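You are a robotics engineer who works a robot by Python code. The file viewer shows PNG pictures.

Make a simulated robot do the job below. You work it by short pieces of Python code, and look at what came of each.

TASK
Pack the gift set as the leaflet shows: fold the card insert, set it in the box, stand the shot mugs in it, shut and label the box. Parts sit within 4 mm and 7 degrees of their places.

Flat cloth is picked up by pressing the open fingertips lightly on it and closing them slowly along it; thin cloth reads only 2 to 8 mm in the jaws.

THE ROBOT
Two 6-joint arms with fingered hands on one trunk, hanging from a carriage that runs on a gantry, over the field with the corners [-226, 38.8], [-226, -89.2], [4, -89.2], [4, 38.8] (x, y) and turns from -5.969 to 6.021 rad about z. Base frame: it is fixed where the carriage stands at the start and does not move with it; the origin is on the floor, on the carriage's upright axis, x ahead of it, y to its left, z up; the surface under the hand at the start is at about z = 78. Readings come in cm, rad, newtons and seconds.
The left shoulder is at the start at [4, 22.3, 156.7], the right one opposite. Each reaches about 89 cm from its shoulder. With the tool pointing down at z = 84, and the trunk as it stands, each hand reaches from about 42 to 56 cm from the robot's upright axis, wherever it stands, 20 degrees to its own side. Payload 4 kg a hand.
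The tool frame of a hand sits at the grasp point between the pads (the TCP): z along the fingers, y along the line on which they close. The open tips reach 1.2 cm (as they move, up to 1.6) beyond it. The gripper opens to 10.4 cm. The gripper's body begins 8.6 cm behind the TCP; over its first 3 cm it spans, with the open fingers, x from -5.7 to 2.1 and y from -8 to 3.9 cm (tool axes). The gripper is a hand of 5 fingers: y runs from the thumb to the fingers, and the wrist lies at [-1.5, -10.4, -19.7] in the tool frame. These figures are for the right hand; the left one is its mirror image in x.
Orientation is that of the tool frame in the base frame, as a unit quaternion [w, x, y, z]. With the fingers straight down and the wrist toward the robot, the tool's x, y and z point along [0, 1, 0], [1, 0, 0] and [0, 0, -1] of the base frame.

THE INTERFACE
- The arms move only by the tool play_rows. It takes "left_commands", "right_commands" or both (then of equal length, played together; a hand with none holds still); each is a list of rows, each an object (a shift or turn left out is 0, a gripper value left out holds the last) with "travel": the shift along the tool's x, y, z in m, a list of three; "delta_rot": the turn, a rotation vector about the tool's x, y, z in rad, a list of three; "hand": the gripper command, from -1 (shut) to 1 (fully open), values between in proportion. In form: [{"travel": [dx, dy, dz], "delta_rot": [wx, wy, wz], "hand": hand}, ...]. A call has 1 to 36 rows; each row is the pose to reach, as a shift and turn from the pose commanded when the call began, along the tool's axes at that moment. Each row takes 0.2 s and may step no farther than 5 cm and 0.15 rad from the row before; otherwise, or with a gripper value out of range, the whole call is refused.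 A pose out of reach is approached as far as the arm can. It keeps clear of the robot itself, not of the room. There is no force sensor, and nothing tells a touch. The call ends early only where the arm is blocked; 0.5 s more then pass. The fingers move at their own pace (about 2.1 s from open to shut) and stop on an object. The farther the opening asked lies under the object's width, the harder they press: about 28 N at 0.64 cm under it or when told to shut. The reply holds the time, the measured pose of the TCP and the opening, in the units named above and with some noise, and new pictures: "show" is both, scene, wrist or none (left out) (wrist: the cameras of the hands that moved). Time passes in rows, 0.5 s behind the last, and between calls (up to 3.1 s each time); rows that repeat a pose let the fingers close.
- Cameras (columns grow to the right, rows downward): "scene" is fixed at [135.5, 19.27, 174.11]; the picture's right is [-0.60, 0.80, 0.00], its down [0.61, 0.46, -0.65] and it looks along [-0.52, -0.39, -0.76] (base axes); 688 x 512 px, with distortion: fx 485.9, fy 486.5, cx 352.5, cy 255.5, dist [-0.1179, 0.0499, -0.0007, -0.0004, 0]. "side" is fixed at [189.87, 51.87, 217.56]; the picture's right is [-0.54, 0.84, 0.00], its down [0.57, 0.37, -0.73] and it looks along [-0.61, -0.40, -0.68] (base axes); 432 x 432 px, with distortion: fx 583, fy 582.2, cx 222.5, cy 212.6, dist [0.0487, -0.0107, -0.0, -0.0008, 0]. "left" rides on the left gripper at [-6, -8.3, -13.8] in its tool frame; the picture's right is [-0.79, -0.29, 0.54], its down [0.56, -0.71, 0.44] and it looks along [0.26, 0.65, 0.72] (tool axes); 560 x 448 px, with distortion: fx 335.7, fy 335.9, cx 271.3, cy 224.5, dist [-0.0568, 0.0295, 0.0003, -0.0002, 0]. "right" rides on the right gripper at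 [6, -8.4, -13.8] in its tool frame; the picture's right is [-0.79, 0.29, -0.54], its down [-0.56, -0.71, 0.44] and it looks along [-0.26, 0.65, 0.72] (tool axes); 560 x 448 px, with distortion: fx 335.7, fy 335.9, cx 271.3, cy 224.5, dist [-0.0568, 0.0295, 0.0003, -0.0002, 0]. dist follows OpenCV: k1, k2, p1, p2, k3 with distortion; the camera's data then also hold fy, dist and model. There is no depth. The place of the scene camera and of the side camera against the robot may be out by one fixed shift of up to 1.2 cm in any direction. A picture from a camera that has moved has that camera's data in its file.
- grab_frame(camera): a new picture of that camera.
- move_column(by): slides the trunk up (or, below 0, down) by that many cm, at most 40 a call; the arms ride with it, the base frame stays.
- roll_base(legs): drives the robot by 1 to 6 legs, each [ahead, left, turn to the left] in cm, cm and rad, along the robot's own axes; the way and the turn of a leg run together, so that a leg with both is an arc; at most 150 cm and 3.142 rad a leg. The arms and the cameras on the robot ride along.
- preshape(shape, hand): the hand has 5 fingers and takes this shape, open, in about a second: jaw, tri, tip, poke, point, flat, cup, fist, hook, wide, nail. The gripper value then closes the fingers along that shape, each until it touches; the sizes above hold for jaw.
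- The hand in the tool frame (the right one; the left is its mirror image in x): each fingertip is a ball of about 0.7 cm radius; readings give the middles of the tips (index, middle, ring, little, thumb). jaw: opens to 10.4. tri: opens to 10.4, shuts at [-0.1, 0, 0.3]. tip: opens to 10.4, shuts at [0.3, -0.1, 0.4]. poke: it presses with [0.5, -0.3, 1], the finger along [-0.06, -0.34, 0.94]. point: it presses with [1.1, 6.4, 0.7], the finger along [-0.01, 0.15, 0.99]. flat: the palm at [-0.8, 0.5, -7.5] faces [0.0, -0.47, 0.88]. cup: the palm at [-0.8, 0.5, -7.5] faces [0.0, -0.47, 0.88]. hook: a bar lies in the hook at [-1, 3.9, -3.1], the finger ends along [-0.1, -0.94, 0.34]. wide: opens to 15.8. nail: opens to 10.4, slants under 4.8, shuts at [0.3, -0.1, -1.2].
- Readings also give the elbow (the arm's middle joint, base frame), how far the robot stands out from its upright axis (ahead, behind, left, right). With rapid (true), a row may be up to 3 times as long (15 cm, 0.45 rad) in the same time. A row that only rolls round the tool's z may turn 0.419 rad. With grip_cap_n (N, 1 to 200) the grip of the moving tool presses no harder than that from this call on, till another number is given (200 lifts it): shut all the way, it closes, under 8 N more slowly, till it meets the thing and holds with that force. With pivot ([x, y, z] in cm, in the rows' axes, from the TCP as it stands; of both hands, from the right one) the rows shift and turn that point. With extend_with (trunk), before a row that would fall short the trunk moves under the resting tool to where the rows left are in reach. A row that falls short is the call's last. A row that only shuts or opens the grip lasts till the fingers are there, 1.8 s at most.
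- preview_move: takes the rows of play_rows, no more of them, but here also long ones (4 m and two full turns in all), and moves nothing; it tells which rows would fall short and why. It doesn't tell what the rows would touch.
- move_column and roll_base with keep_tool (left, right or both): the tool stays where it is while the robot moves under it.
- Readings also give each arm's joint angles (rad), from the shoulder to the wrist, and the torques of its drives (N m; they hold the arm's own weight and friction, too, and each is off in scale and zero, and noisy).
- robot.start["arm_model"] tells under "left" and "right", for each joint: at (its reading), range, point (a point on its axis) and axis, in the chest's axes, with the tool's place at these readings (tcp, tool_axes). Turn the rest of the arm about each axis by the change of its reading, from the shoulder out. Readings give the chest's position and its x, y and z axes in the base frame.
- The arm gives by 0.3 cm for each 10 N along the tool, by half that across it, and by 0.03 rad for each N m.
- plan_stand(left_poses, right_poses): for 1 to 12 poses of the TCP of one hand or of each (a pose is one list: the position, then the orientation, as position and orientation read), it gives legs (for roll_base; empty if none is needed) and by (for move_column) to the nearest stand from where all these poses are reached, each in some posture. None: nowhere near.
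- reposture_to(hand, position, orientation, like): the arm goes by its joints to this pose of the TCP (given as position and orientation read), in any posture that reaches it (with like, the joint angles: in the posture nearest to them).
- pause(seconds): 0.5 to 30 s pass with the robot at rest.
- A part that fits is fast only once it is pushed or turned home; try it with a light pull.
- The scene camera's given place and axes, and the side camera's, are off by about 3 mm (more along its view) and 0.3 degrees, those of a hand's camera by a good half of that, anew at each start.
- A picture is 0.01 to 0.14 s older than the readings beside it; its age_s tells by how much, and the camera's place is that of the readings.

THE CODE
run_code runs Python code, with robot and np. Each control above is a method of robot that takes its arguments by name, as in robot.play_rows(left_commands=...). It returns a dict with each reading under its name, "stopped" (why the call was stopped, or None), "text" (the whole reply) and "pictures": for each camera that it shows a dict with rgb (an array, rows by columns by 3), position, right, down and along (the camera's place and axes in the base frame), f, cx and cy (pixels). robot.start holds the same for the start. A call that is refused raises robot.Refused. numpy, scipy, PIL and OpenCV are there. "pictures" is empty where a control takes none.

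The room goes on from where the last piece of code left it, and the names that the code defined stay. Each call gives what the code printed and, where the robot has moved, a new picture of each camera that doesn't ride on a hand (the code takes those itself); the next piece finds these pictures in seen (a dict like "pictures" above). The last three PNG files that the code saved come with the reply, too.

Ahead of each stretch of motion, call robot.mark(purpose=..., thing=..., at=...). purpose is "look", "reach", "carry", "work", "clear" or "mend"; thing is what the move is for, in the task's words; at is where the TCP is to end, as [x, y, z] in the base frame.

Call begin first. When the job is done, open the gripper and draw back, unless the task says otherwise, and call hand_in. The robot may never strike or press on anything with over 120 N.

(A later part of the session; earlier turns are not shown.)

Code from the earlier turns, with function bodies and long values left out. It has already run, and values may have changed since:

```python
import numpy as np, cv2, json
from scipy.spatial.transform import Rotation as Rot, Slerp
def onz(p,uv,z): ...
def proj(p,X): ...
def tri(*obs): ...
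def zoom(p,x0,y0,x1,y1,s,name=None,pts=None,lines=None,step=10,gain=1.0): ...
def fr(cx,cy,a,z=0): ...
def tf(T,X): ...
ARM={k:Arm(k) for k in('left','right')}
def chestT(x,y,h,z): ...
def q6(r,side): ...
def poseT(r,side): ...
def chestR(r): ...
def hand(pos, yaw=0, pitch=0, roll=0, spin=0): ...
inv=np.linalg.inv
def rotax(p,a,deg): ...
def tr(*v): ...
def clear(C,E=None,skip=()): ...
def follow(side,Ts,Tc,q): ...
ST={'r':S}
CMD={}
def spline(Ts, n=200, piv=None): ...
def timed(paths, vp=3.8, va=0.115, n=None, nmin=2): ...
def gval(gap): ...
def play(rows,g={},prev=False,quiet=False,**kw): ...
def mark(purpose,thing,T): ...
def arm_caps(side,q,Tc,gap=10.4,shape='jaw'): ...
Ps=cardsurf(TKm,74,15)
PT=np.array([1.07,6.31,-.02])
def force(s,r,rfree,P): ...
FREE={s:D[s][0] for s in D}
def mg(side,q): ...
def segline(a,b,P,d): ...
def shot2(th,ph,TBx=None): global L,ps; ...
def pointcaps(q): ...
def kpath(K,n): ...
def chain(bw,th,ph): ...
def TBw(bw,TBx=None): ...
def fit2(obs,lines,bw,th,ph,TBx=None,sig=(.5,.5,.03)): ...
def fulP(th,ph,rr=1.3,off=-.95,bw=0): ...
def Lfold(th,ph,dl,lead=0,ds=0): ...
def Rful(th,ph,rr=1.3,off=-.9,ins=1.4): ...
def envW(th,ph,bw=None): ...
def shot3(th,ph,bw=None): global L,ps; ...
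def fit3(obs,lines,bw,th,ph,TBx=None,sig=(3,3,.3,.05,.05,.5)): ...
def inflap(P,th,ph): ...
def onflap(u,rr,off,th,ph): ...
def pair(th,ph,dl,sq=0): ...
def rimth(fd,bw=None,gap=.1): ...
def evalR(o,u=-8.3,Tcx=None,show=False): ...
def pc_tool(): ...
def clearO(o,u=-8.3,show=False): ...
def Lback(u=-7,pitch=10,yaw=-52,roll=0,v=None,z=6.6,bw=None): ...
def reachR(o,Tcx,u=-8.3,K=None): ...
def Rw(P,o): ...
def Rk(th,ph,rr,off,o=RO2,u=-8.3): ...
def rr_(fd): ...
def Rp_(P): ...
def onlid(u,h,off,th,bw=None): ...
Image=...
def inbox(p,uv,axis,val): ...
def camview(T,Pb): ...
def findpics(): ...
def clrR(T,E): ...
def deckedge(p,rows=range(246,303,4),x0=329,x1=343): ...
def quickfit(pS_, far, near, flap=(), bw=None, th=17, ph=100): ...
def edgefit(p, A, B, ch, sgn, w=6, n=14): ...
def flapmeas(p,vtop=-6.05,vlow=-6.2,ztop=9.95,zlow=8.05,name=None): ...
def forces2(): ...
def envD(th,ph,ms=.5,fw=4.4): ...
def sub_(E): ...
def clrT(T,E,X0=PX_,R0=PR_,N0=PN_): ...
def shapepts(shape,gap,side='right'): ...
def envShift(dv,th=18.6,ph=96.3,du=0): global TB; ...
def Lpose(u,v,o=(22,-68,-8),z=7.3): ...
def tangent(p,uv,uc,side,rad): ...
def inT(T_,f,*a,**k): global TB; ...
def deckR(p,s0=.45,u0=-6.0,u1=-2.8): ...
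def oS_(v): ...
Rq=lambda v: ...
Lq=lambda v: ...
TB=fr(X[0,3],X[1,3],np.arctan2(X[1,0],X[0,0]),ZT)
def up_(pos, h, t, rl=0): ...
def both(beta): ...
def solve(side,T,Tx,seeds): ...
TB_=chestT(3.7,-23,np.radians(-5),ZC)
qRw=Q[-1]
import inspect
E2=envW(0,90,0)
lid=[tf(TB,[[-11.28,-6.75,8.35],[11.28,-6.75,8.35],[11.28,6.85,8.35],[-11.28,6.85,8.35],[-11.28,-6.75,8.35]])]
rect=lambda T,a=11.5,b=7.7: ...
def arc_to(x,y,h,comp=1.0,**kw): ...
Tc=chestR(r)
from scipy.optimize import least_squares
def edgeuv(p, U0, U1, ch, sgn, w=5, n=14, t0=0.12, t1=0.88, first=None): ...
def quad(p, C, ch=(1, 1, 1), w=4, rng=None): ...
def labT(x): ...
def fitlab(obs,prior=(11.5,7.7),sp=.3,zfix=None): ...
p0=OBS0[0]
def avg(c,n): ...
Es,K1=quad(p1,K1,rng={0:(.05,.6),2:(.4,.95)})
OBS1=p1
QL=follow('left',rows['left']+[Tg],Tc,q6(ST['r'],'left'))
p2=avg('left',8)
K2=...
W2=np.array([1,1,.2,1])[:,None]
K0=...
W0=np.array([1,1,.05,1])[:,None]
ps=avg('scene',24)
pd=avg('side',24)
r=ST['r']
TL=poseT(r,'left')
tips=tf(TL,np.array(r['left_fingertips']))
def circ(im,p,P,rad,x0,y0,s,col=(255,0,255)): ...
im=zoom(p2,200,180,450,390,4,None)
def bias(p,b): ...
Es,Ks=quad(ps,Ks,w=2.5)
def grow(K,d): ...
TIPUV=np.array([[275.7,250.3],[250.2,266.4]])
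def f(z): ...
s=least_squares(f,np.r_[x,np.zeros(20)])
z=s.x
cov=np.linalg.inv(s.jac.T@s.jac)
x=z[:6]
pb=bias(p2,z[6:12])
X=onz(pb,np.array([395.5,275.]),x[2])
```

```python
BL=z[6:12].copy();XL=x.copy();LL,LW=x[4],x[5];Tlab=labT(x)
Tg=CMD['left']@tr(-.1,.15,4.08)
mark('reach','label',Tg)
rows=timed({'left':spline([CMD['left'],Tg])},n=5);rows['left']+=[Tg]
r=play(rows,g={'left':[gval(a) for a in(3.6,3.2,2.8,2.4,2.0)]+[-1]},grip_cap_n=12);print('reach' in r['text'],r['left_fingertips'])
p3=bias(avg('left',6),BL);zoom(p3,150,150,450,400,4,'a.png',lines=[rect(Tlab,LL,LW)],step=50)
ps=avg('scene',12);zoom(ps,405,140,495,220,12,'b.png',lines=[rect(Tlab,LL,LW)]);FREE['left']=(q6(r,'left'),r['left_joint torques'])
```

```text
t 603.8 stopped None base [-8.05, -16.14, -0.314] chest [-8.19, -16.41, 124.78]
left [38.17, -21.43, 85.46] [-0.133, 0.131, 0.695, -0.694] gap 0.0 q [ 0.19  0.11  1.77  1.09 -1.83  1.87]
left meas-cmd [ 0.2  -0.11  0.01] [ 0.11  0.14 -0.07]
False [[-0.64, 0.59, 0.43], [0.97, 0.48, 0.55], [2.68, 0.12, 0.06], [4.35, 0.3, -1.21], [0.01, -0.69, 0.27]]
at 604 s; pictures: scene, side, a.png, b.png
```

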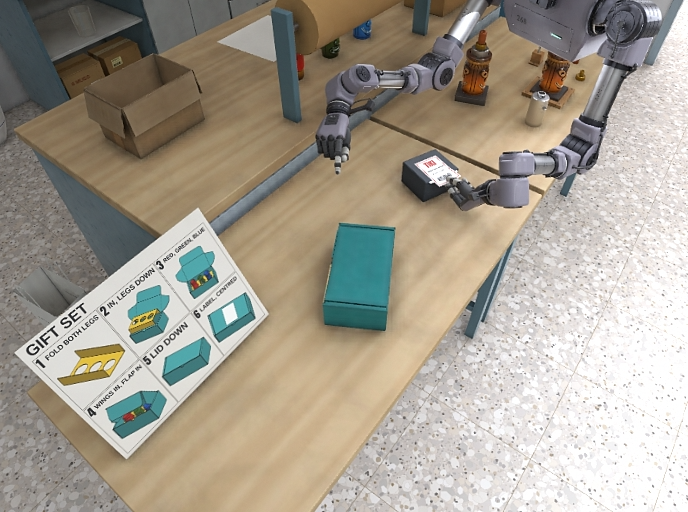

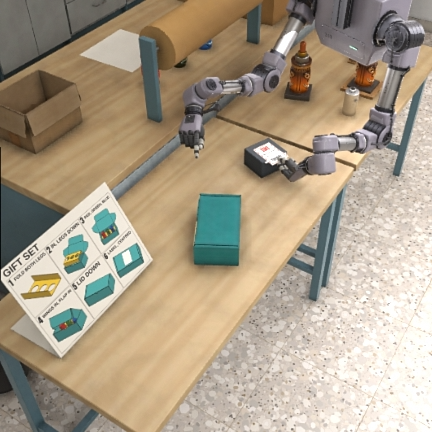

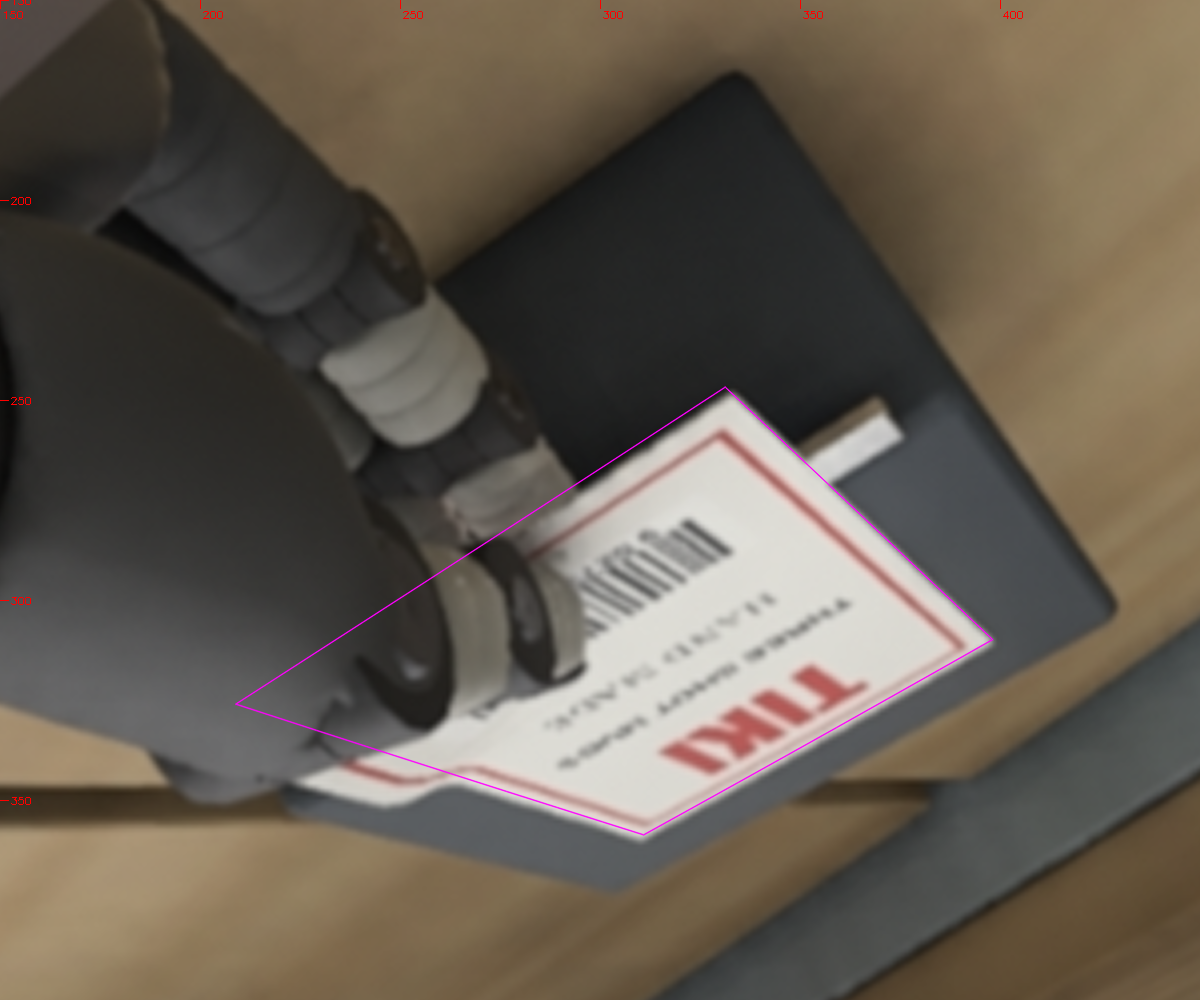

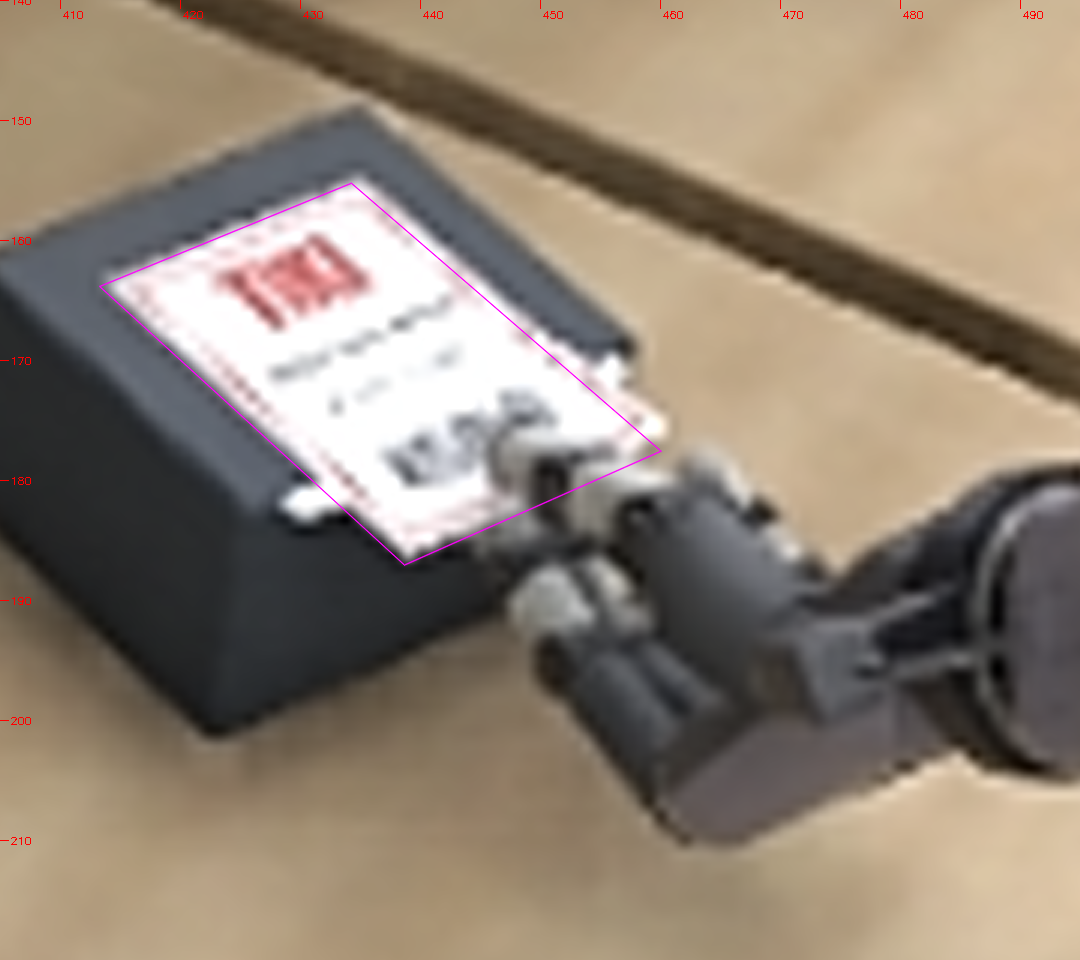

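```python
Tg=CMD['left'].copy()
def peel(s,th=28):
    a=np.radians(th);t=th*min(1,s/4.0)
    return Tg@tr(0,-s*np.sin(a),s*(1-np.cos(a)))@rotax([0,0,0],[1,0,0],-t)
print(peel(4)[:3,2])
Ps=[peel(s) for s in np.linspace(0,11.5,24)];QL=follow('left',Ps,Tc,q6(ST['r'],'left'));print(QL[::4].round(2),QL[-1].round(2))
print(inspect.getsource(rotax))
```

```text
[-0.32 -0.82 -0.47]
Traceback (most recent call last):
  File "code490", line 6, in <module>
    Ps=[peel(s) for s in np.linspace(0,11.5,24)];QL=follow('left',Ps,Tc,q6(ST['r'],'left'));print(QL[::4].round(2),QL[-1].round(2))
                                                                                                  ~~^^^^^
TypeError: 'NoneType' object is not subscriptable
at 604 s; pictures: none, as the robot has not moved
```

```python
q0=q6(ST['r'],'left');print(ARM['left'].lo if hasattr(ARM['left'],'lo') else [a for a in dir(ARM['left']) if a[0]!='_'],getattr(ARM['left'],'hi',None))
def peel(s,th=28,tilt=15,yaw=0):
    a=np.radians(th);k=min(1,s/4.0)
    return Tg@tr(0,-s*np.sin(a),s*(1-np.cos(a)))@rotax([0,0,0],[1,0,0],-tilt*k)
for tilt in(0,6,10,14,18):
    Ps=[peel(s,28,tilt) for s in np.linspace(0,11.5,24)];QL=follow('left',Ps,Tc,q0);print(tilt,None if QL is None else (QL[8].round(2),QL[-1].round(2)))
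```

```text
['K', 'K2', 'M', 'a', 'allik', 'fk', 'ik', 'jac', 'margin', 'p', 'q0', 'rng', 'side'] None
0 (array([ 0.2 ,  0.1 ,  1.82,  1.1 , -1.86,  1.92]), array([ 0.22,  0.09,  1.91,  1.11, -1.92,  2.02]))
6 (array([ 0.21,  0.05,  1.87,  0.96, -1.94,  1.93]), array([ 0.24,  0.03,  1.95,  0.97, -2.01,  2.02]))
10 None
14 None
18 None
at 604 s; pictures: none, as the robot has not moved
```

```python
def peel(s):return Tg@tr(0,-s*.5,max(0,s-1)*.14)@rotax([0,0,0],[1,0,0],-4*min(1,s/4))
mark('work','label',peel(11.5))
r=play({'left':[peel(s) for s in(.5,1.3,2.2,3.1,4)]});print('reach' in r['text'],r['left_fingertips'])
force('left',r,FREE['left'],poseT(r,'left')[:3,3])
p3=bias(avg('left',6),BL);zoom(p3,150,150,450,400,4,'a.png',lines=[rect(Tlab,LL,LW)],step=50)
ps=avg('scene',12);zoom(ps,405,135,495,215,12,'b.png',lines=[rect(Tlab,LL,LW)])
pr=avg('right',3);Image.fromarray(pr['rgb']).save('c.png')
```

```text
t 605.2 stopped None base [-8.05, -16.14, -0.314] chest [-8.18, -16.41, 124.78]
left [37.97, -21.59, 87.46] [-0.125, 0.134, 0.718, -0.671] gap 0.0 q [ 0.21  0.08  1.86  1.01 -1.91  1.94]
left meas-cmd [0.16 0.12 0.01] [-0.12  0.03  0.32]
False [[-0.52, 0.53, 0.26], [0.95, 0.52, 0.47], [2.56, 0.05, 0.0], [4.43, 0.21, -1.22], [-0.01, -0.48, 0.18]]
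left dt [ 0.46  0.36 -0.18  0.24  0.02 -0.02] F on thing (box axes) [-0.6 -0.2  0.6]
at 605 s; pictures: scene, side, a.png, b.png, c.png
```

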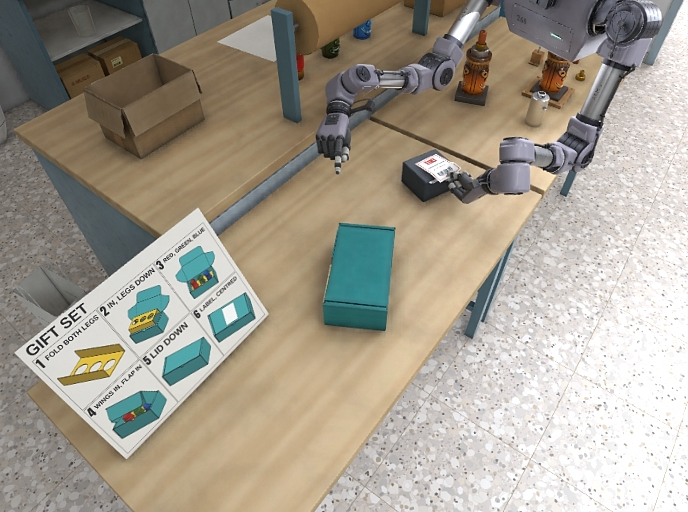

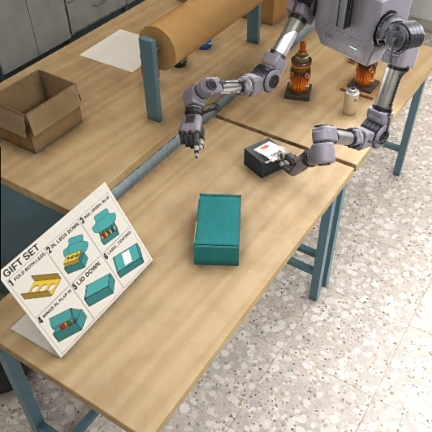

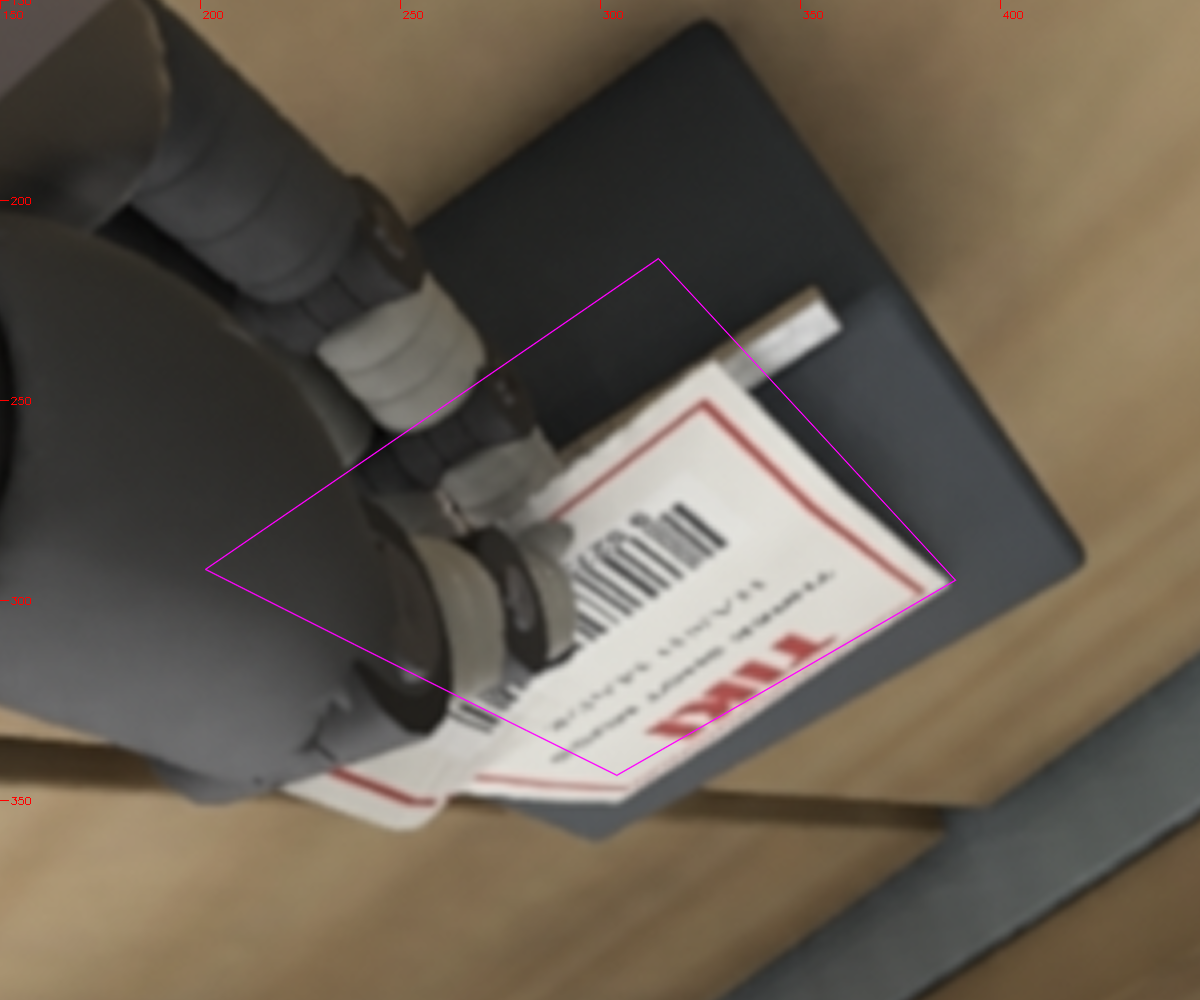

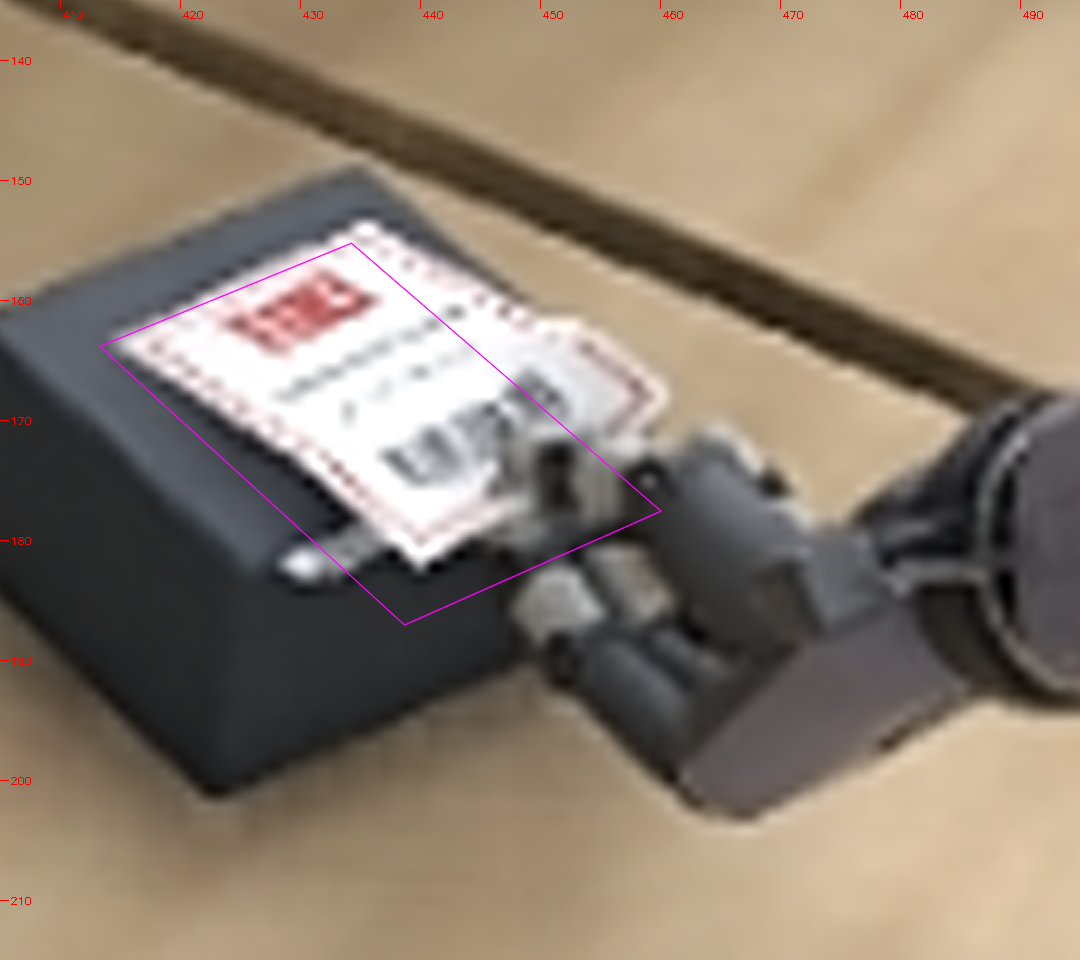

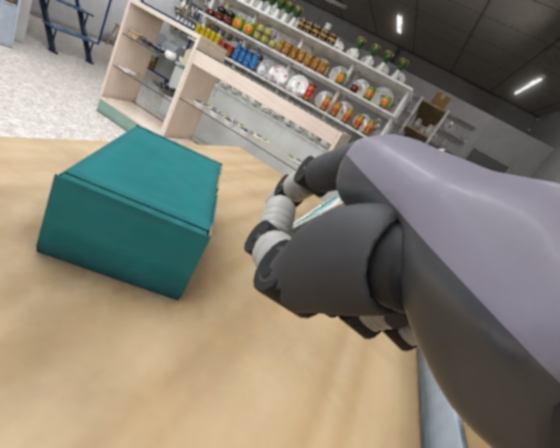

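```python
T1=Tg@tr(0,-8.5,0.2)@rotax([0,0,0],[0,1,0],-8);print(T1[:3,2],T1[:3,3])
P=spline([CMD['left'],Tg@tr(0,-4.5,.7)@rotax([0,0,0],[1,0,0],-3),T1]);rows=timed({'left':P},vp=1.6)
QL=follow('left',rows['left'],Tc,q6(r,'left'));print(QL.round(2))
if QL is not None:
    mark('carry','label',T1)
    r=play(rows);print('reach' in r['text'],r['left_fingertips'])
    p3=bias(avg('left',6),BL);zoom(p3,150,150,450,400,4,'a.png',step=50)
    ps=avg('scene',12);zoom(ps,405,115,495,195,12,'b.png')
    pd=avg('side',12);zoom(pd,235,110,315,180,12,'c.png')
```

```text
[-0.23 -0.97 -0.  ] [ 37.89 -21.51  93.95]
[[ 0.21  0.07  1.86  1.01 -1.92  1.94]
 [ 0.22  0.07  1.89  1.03 -1.93  1.97]
 [ 0.22  0.08  1.91  1.06 -1.94  2.01]
 [ 0.22  0.1   1.95  1.09 -1.93  2.06]
 [ 0.2   0.12  2.    1.12 -1.9   2.12]
 [ 0.18  0.14  2.05  1.13 -1.86  2.18]
 [ 0.17  0.14  2.07  1.14 -1.84  2.2 ]]
t 607.0 stopped None base [-8.05, -16.14, -0.314] chest [-8.19, -16.4, 124.78]
left [38.12, -21.53, 93.99] [-0.082, 0.085, 0.703, -0.701] gap 0.0 q [ 0.18  0.15  2.06  1.14 -1.84  2.2 ]
left meas-cmd [ 0.23 -0.02  0.04] [ 0.13 -0.26 -0.12]
False [[-0.52, 0.53, 0.26], [0.95, 0.52, 0.47], [2.56, 0.05, 0.0], [4.43, 0.21, -1.22], [-0.01, -0.48, 0.18]]
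at 607 s; pictures: scene, side, a.png, b.png, c.png
```

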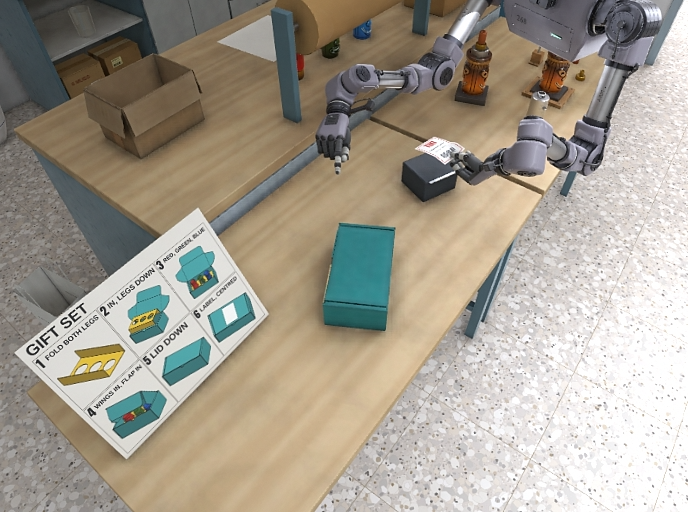

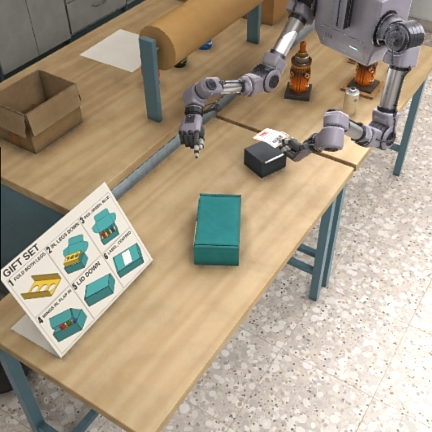

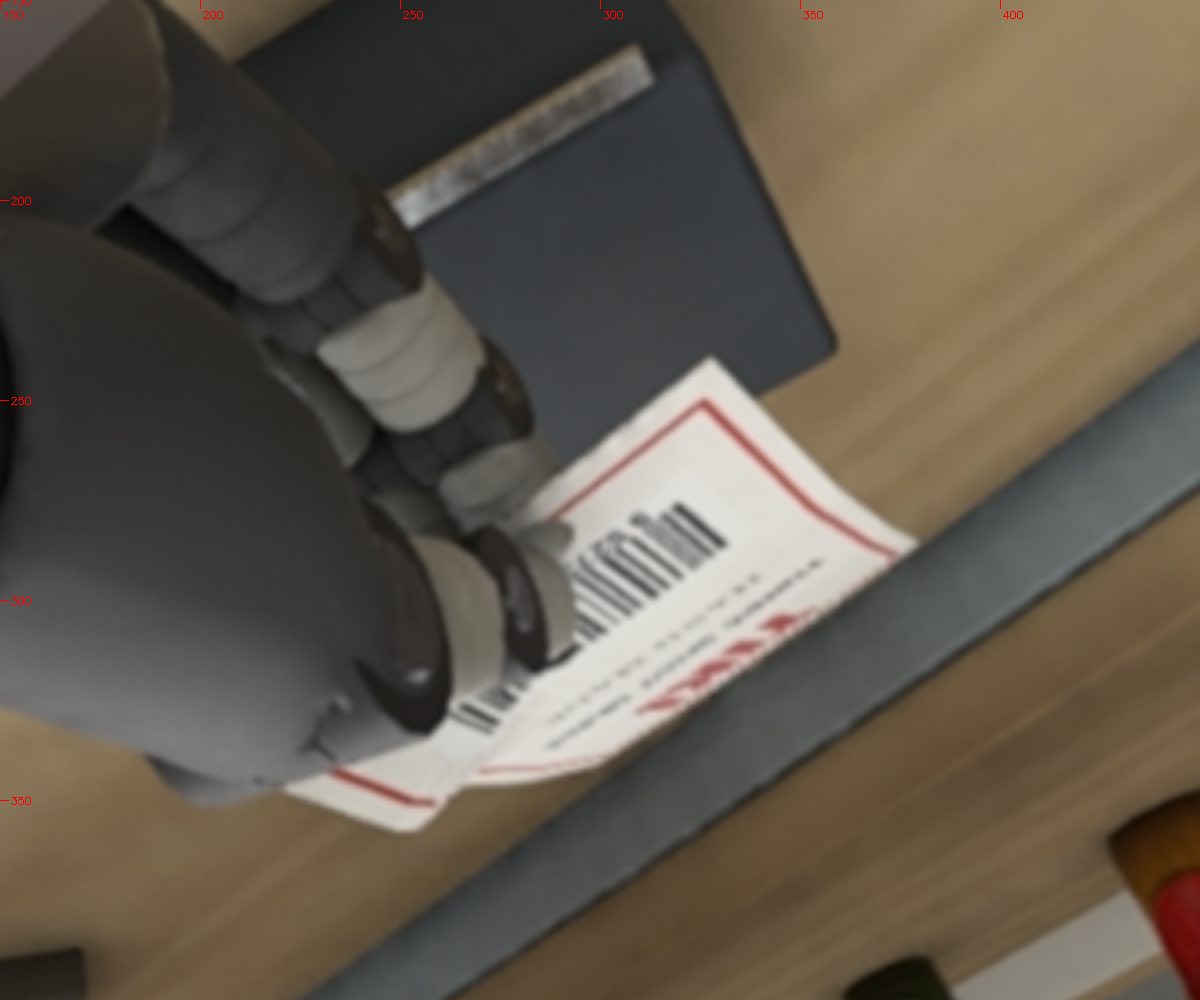

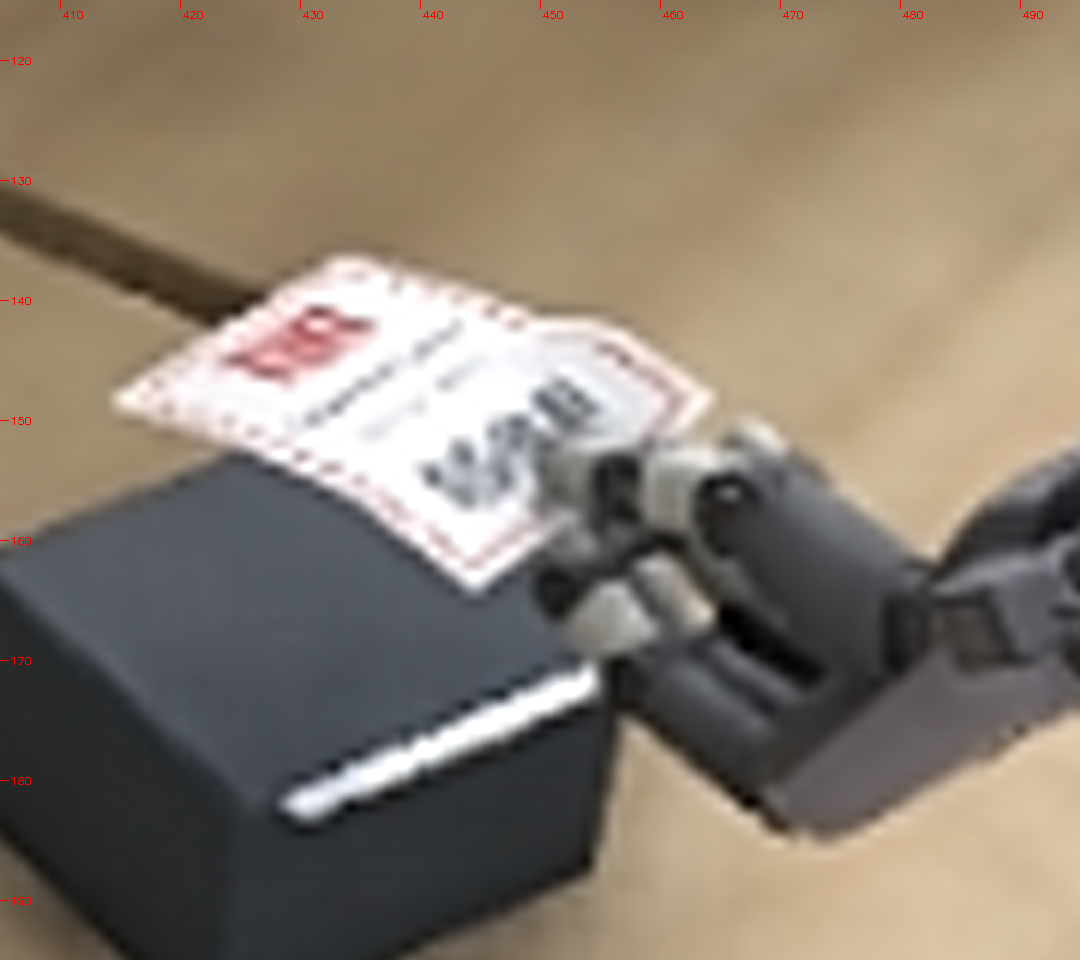

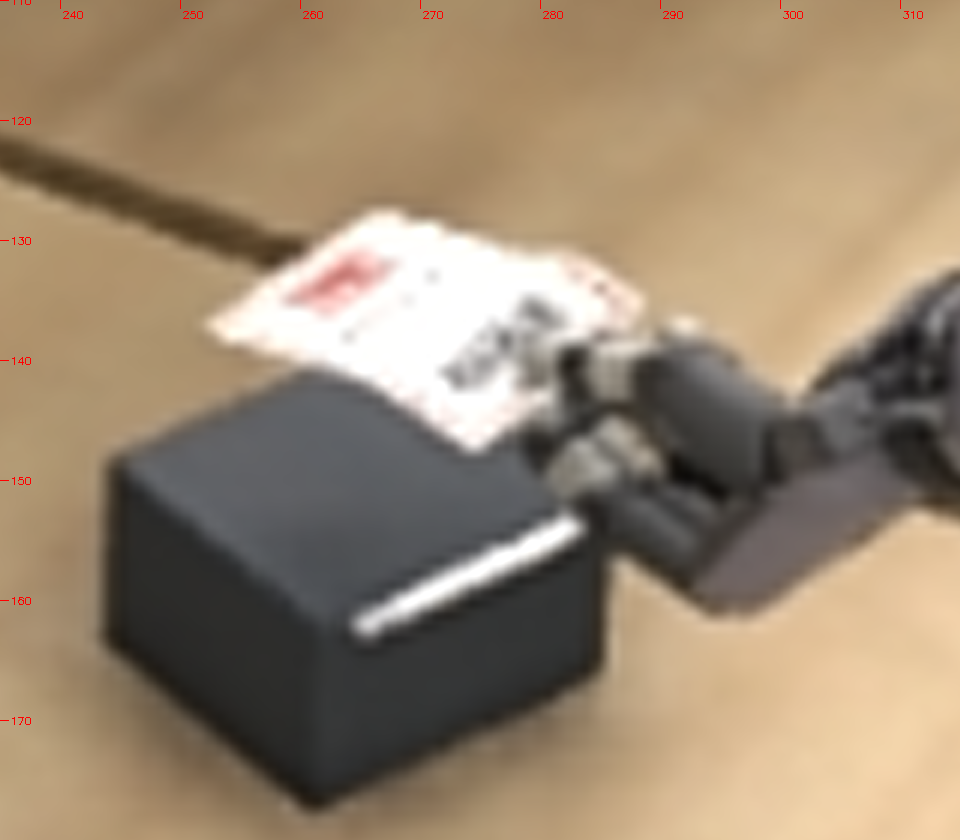

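```python
TL=poseT(r,'left');iT=inv(TL)
for nm,o in(('nearR',[(p3,(327.5,239)),(ps,(444.5,164.4)),(pd,(274.4,147.7))]),('farR',[(p3,(380,285.5)),(ps,(414.3,148.5)),(pd,(252,137))]),('farL',[(p3,(303,338)),(ps,(433.6,135.8)),(pd,(267,127.2))]),('kinkL',[(p3,(252.5,358)),(ps,(454.8,141.5)),(pd,(282.7,130.7))])):
    X,e=tri(*[(p,np.array(u)) for p,u in o]);print(nm,tf(iT,X).round(2),e)
pr=avg('right',3);print(proj(pr,TL[:3,3][None]))
```

```text
nearR [-3.7   0.34 -0.77] [array([-0.1, -1.3]), array([-0.5, -0.1]), array([ 0.4, -0.1])]
farR [-3.5   1.81 10.3 ] [array([0.1, 0.8]), array([-0.3, -0.2]), array([0.2, 0.3])]
farL [ 3.75  1.   10.07] [array([-1.1,  4.6]), array([-0.1,  0.5]), array([-0.4,  0.5])]
kinkL [ 3.91 -1.36  2.66] [array([-0.5,  0.7]), array([0.2, 0.2]), array([-0.2, -0. ])]
[[-327967.53  -88677.74]]
at 607 s; pictures: none, as the robot has not moved
```

```python
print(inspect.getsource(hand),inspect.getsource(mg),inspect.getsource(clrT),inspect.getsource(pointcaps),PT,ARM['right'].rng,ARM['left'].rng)
TLID=TB@tr(0,0,8.36)
def Lplace(tilt=6,h=2.0,du=0,dv=0,yaw=0,roll=0):
    return up_(tf(TLID,[du,4.85+dv,h]),-60+yaw,tilt,roll)
for tilt in(0,5,10,15):
    for h in(2.0,2.6):
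        T=Lplace(tilt,h);o=solve('left',T,TB_,[np.array([.65,-.08,1.25,.48,-1.45,2.28])]);print(tilt,h,o and (round(o[0],2),o[1].round(2),clear(arm_caps('left',o[1],TB_,0,'jaw'),E2)))
```

```text
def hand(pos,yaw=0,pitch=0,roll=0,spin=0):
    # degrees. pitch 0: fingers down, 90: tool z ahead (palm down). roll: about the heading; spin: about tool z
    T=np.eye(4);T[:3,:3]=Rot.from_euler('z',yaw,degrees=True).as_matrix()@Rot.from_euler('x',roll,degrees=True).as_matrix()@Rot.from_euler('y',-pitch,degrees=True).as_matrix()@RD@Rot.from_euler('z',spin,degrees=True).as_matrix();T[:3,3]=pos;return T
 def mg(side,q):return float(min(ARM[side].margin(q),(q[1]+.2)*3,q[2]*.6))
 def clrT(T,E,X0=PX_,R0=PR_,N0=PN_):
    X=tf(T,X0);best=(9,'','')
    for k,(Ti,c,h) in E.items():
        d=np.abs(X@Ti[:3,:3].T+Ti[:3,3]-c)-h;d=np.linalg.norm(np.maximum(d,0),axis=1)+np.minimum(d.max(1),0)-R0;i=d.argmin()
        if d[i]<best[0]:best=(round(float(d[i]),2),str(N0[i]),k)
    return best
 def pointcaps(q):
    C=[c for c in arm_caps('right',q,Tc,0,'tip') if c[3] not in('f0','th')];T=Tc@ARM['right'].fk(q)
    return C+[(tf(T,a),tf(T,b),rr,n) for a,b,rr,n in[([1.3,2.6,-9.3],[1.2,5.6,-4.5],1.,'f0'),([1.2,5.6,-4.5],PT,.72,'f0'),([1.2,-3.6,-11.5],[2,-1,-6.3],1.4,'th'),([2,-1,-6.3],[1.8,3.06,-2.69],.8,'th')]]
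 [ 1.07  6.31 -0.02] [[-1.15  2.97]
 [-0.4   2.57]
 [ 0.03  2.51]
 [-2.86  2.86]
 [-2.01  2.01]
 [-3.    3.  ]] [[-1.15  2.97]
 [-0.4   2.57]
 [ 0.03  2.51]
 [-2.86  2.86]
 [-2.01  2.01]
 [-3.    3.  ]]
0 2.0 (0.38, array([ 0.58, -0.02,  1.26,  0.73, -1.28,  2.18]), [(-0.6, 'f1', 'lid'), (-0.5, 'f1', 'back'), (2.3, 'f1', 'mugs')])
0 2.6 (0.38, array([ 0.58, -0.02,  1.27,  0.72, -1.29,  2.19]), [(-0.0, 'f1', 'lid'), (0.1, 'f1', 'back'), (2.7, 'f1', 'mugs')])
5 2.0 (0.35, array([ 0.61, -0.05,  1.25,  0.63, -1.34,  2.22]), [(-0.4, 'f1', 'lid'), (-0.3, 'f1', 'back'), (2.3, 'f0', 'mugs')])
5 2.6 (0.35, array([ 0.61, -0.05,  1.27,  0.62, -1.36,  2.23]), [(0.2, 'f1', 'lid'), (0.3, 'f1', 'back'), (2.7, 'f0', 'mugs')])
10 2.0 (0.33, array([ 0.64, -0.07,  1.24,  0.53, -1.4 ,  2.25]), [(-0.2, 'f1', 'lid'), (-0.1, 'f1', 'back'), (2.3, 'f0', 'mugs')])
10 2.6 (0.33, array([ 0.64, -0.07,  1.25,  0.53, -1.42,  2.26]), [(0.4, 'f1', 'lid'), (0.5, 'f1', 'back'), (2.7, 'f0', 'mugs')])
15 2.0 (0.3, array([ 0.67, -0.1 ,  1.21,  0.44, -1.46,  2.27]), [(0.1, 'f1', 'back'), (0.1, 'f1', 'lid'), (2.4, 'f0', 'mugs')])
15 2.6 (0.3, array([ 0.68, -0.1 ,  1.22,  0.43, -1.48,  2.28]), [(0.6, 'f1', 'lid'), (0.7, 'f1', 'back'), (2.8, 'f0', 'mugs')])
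at 607 s; pictures: none, as the robot has not moved
```

```python
import itertools
TG=[(-3,-4.7),(3,-4.7),(0,0),(-3,4.7),(3,4.7)]
def scanR(Tx,TG,top=8):
    out=[]
    for o in itertools.product((30,45,60,75,90),(15,30,45,55),(-30,-10,10,30)):
        ms=[];q=qRw.copy();qs=[]
        for u,v in TG:
            q,e=ARM['right'].ik(inv(Tx)@Rw([u,v,9.1],o),q,it=30)
            if e>.05:break
            ms.append(mg('right',q));qs.append(q)
        else:
            c=clrT(Rw([0,0,9.1+1],o),E2);out.append((round(min(ms),2),o,np.round([q[1] for q in qs],2),np.round([q[2] for q in qs],2),qs[0].round(2),c))
    for x in sorted(out,key=lambda x:-x[0])[:top]:print(x)
scanR(TB_,TG);print();scanR(TB_,TG[:2])
```

```text
(-0.42, (30, 45, 30), array([-0.14, -0.14, -0.24, -0.34, -0.33]), array([1.11, 0.56, 1.06, 1.3 , 0.95]), array([ 0.48, -0.14,  1.11,  1.2 , -0.63, -0.83]), (-1.34, 'fc', 'mugs'))
(-0.44, (30, 30, 30), array([-0.14, -0.16, -0.25, -0.34, -0.35]), array([1.13, 0.64, 1.08, 1.33, 0.99]), array([ 0.57, -0.14,  1.13,  0.87, -0.88, -0.52]), (-0.98, 'fc', 'lid'))
(-0.47, (45, 30, -10), array([-0.15, -0.18, -0.26, -0.36, -0.36]), array([1.13, 0.63, 1.08, 1.33, 0.98]), array([ 0.61, -0.15,  1.13,  0.76, -0.91, -1.17]), (0.59, 'fc', 'lid'))
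(-0.5, (30, 45, 10), array([-0.16, -0.17, -0.27, -0.37, -0.36]), array([1.16, 0.72, 1.1 , 1.33, 1.  ]), array([ 0.47, -0.16,  1.16,  1.09, -0.6 , -1.08]), (-0.97, 'fc', 'lid'))
(-0.59, (30, 45, -10), array([-0.19, -0.2 , -0.3 , -0.4 , -0.39]), array([1.21, 0.82, 1.15, 1.36, 1.04]), array([ 0.45, -0.19,  1.21,  0.99, -0.57, -1.35]), (-0.98, 'fc', 'lid'))

(0.17, (30, 45, 30), array([-0.14, -0.14]), array([1.11, 0.56]), array([ 0.48, -0.14,  1.11,  1.2 , -0.63, -0.83]), (-1.34, 'fc', 'mugs'))
(0.11, (30, 30, 30), array([-0.14, -0.16]), array([1.13, 0.64]), array([ 0.57, -0.14,  1.13,  0.87, -0.88, -0.52]), (-0.98, 'fc', 'lid'))
(0.09, (30, 45, 10), array([-0.16, -0.17]), array([1.16, 0.72]), array([ 0.47, -0.16,  1.16,  1.09, -0.6 , -1.08]), (-0.97, 'fc', 'lid'))
(0.07, (45, 30, -10), array([-0.15, -0.18]), array([1.13, 0.63]), array([ 0.61, -0.15,  1.13,  0.76, -0.91, -1.17]), (0.59, 'fc', 'lid'))
(0.01, (30, 45, -10), array([-0.19, -0.2 ]), array([1.21, 0.82]), array([ 0.45, -0.19,  1.21,  0.99, -0.57, -1.35]), (-0.98, 'fc', 'lid'))
(-0.07, (30, 45, -30), array([-0.22, -0.22]), array([1.25, 0.89]), array([ 0.43, -0.22,  1.25,  0.92, -0.52, -1.65]), (-0.77, 'th', 'lid'))
(-0.1, (45, 30, -30), array([-0.21, -0.23]), array([1.24, 0.85]), array([ 0.53, -0.21,  1.24,  0.63, -0.8 , -1.43]), (1.16, 'th', 'lid'))
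(-0.11, (30, 30, 10), array([-0.22, -0.24]), array([1.23, 0.84]), array([ 0.52, -0.22,  1.23,  0.61, -0.83, -0.68]), (-0.13, 'fc', 'lid'))
at 607 s; pictures: none, as the robot has not moved
```

```python
sLp=np.array([.65,-.08,1.25,.48,-1.45,2.28]);res=[]
OR=[(44,27,10),(45,30,-10),(40,22,0),(50,20,0),(50,25,15),(40,20,20),(55,15,20)]
for o in OR:print(o,clrT(Rw([0,-4.7,9.1+1],o),E2),clrT(Rw([0,4.7,9.1+1],o),E2))
for y,h,z in itertools.product((-16,-20,-24,-28,-32),(-12,-8,-4,0,4),(124.8,119)):
    Tx=chestT(3.7,y,np.radians(h),z);o=solve('left',Lplace(15,2.7),Tx,[sLp])
    if not o:continue
    best=None
    for oo in OR:
        ms=[solve('right',Rw([u,v,9.1],oo),Tx,[qRw]) for u,v in((-2.5,-4.6),(2.5,-4.6))]
        if all(ms):
            m=min(a[0] for a in ms)
            if best is None or m>best[0]:best=(round(m,2),oo,ms[1][1].round(2))
    if best:res.append((round(min(o[0],best[0]),2),(y,h,z),o[1].round(2),best))
for x in sorted(res,key=lambda x:-x[0])[:10]:print(x)
```

```text
(44, 27, 10) (0.81, 'fc', 'front') (0.2, 'fc', 'lid')
(45, 30, -10) (1.27, 'fc', 'front') (0.59, 'fc', 'lid')
(40, 22, 0) (1.41, 'fc', 'front') (1.12, 'fc', 'lid')
(50, 20, 0) (1.8, 'f0', 'lid') (1.35, 'fc', 'lid')
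(50, 25, 15) (1.29, 'fc', 'front') (0.25, 'fc', 'lid')
(40, 20, 20) (0.97, 'fc', 'front') (0.61, 'fc', 'lid')
(55, 15, 20) (1.79, 'f0', 'lid') (1.14, 'fc', 'lid')
(0.27, (-28, 0, 119), array([ 0.78, -0.1 ,  1.24,  0.47, -1.61,  2.27]), (0.27, (50, 25, 15), array([ 1.03, -0.11,  0.57,  0.93, -1.02, -0.91])))
(0.27, (-32, 4, 119), array([ 0.84, -0.1 ,  1.13,  0.5 , -1.6 ,  2.2 ]), (0.27, (50, 25, 15), array([ 0.93, -0.11,  0.77,  0.84, -1.02, -0.78])))
(0.18, (-28, 0, 124.8), array([ 0.74, -0.1 ,  1.12,  0.47, -1.48,  2.19]), (0.18, (44, 27, 10), array([ 0.88, -0.14,  0.66,  0.88, -0.83, -0.96])))
(0.16, (-32, 4, 124.8), array([ 0.81, -0.09,  1.  ,  0.5 , -1.46,  2.12]), (0.16, (44, 27, 10), array([ 0.81, -0.15,  0.79,  0.79, -0.81, -0.85])))
(0.14, (-20, -8, 119), array([ 0.7 , -0.11,  1.38,  0.4 , -1.61,  2.4 ]), (0.14, (44, 27, 10), array([ 1.04, -0.15,  0.54,  0.92, -0.95, -1.01])))
(0.12, (-24, -4, 119), array([ 0.73, -0.1 ,  1.32,  0.44, -1.62,  2.34]), (0.12, (44, 27, 10), array([ 0.9 , -0.16,  0.79,  0.81, -0.98, -0.85])))
(0.1, (-20, -8, 124.8), array([ 0.65, -0.1 ,  1.27,  0.41, -1.47,  2.33]), (0.1, (45, 30, -10), array([ 0.96, -0.17,  0.5 ,  1.  , -0.74, -1.46])))
(0.09, (-28, 4, 124.8), array([ 0.8 , -0.17,  0.99,  0.44, -1.44,  2.15]), (0.32, (40, 20, 20), array([ 0.84, -0.08,  0.78,  0.79, -0.96, -0.64])))
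(0.09, (-32, 0, 119), array([ 0.78, -0.02,  1.24,  0.55, -1.63,  2.25]), (0.09, (50, 25, 15), array([ 1.08, -0.17,  0.46,  0.91, -0.94, -0.92])))
(0.08, (-24, 0, 124.8), array([ 0.75, -0.17,  1.09,  0.4 , -1.45,  2.22]), (0.33, (44, 27, 10), array([ 0.87, -0.08,  0.7 ,  0.93, -0.89, -0.98])))
at 607 s; pictures: none, as the robot has not moved
```

```python
r=ST['r'];qL=q6(r,'left');qR=q6(r,'right');C0=chestR(r);h0=np.arctan2(C0[1,0],C0[0,0])
def arcposes(x,y,h,n=7):
    C=chestR(ST['r']);h0=np.arctan2(C[1,0],C[0,0]);th=np.radians(h)-h0;d=tf(inv(C),[x,y,0])[:2]
    V=lambda t:np.array([[np.sin(t),-(1-np.cos(t))],[1-np.cos(t),np.sin(t)]])/th
    w=np.linalg.solve(V(th),d);return [C@fr(*(V(th*s)@w),th*s,0) for s in np.linspace(0,1,n)]
for T in arcposes(3.6,-28,0):print(T[:2,3].round(1),clear(arm_caps('right',qR,T,10.4,'point'),E2)[:2],clear(arm_caps('left',qL,T,0,'jaw'),E2)[0],(T@ARM['left'].fk(qL))[:3,3].round(0))
print(E2['roll'])
```

```text
[ -8.2 -16.4] [(4.4, 'wristB', 'roll'), (9.0, 'upper', 'tiki')] (5.1, 'f1', 'printer') [ 38. -21.  94.]
[ -6.5 -18.6] [(5.3, 'wristB', 'roll'), (9.8, 'f0', 'front')] (5.6, 'f2', 'printer') [ 40. -21.  94.]
[ -4.7 -20.7] [(7.4, 'wristB', 'roll'), (8.4, 'f0', 'front')] (6.0, 'f2', 'printer') [ 42. -21.  94.]
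[ -2.7 -22.7] [(7.9, 'f0', 'lid'), (8.0, 'f0', 'front')] (6.4, 'f2', 'printer') [ 44. -20.  94.]
[ -0.7 -24.5] [(7.8, 'TH', 'front'), (7.8, 'TH', 'wallN')] (6.8, 'f2', 'printer') [ 46. -20.  94.]
[  1.4 -26.3] [(7.4, 'TH', 'lid'), (7.5, 'TH', 'front')] (7.3, 'f2', 'printer') [ 47. -19.  94.]
[  3.6 -28. ] [(7.4, 'TH', 'front'), (7.4, 'TH', 'lid')] (8.0, 'f3', 'printer') [ 49. -19.  94.]
(array([[1., 0., 0., 0.],
       [0., 1., 0., 0.],
       [0., 0., 1., 0.],
       [0., 0., 0., 1.]]), array([ -1.  , -77.25, 114.  ]), array([44.  , 12.75, 11.  ]))
at 607 s; pictures: none, as the robot has not moved
```

```python
mark('carry','label',chestT(3.4,-28,0,124.8)@ARM['left'].fk(qL))
r=arc_to(3.3,-28,0,comp=1.0);Tc=chestR(r);print(r['left_fingertips'])
p4=bias(avg('left',6),BL);pr=avg('right',6);ps=avg('scene',16);pd=avg('side',16)
zoom(p4,0,0,560,448,2,'a.png',lines=lid,step=50);zoom(pr,0,0,560,448,2,'b.png',lines=lid,step=50)
OBS2=(p4,pr,ps,pd)
```

```text
t 608.8 stopped None base [3.09, -28.38, -0.004] chest [3.14, -28.21, 124.72]
left [48.94, -19.21, 93.85] [0.026, -0.024, 0.707, -0.706] gap 0.0 q [ 0.18  0.15  2.06  1.14 -1.84  2.2 ]
right [74.19, -34.78, 91.77] [0.021, 0.406, 0.875, 0.262] gap 0.0 q [ 0.68 -0.11  1.24  0.74 -1.09 -0.66]
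[[-0.52, 0.53, 0.26], [1.06, 0.37, 0.36], [2.56, 0.05, 0.0], [4.43, 0.21, -1.22], [-0.07, -0.49, 0.34]]
at 609 s; pictures: scene, side, a.png, b.png
```

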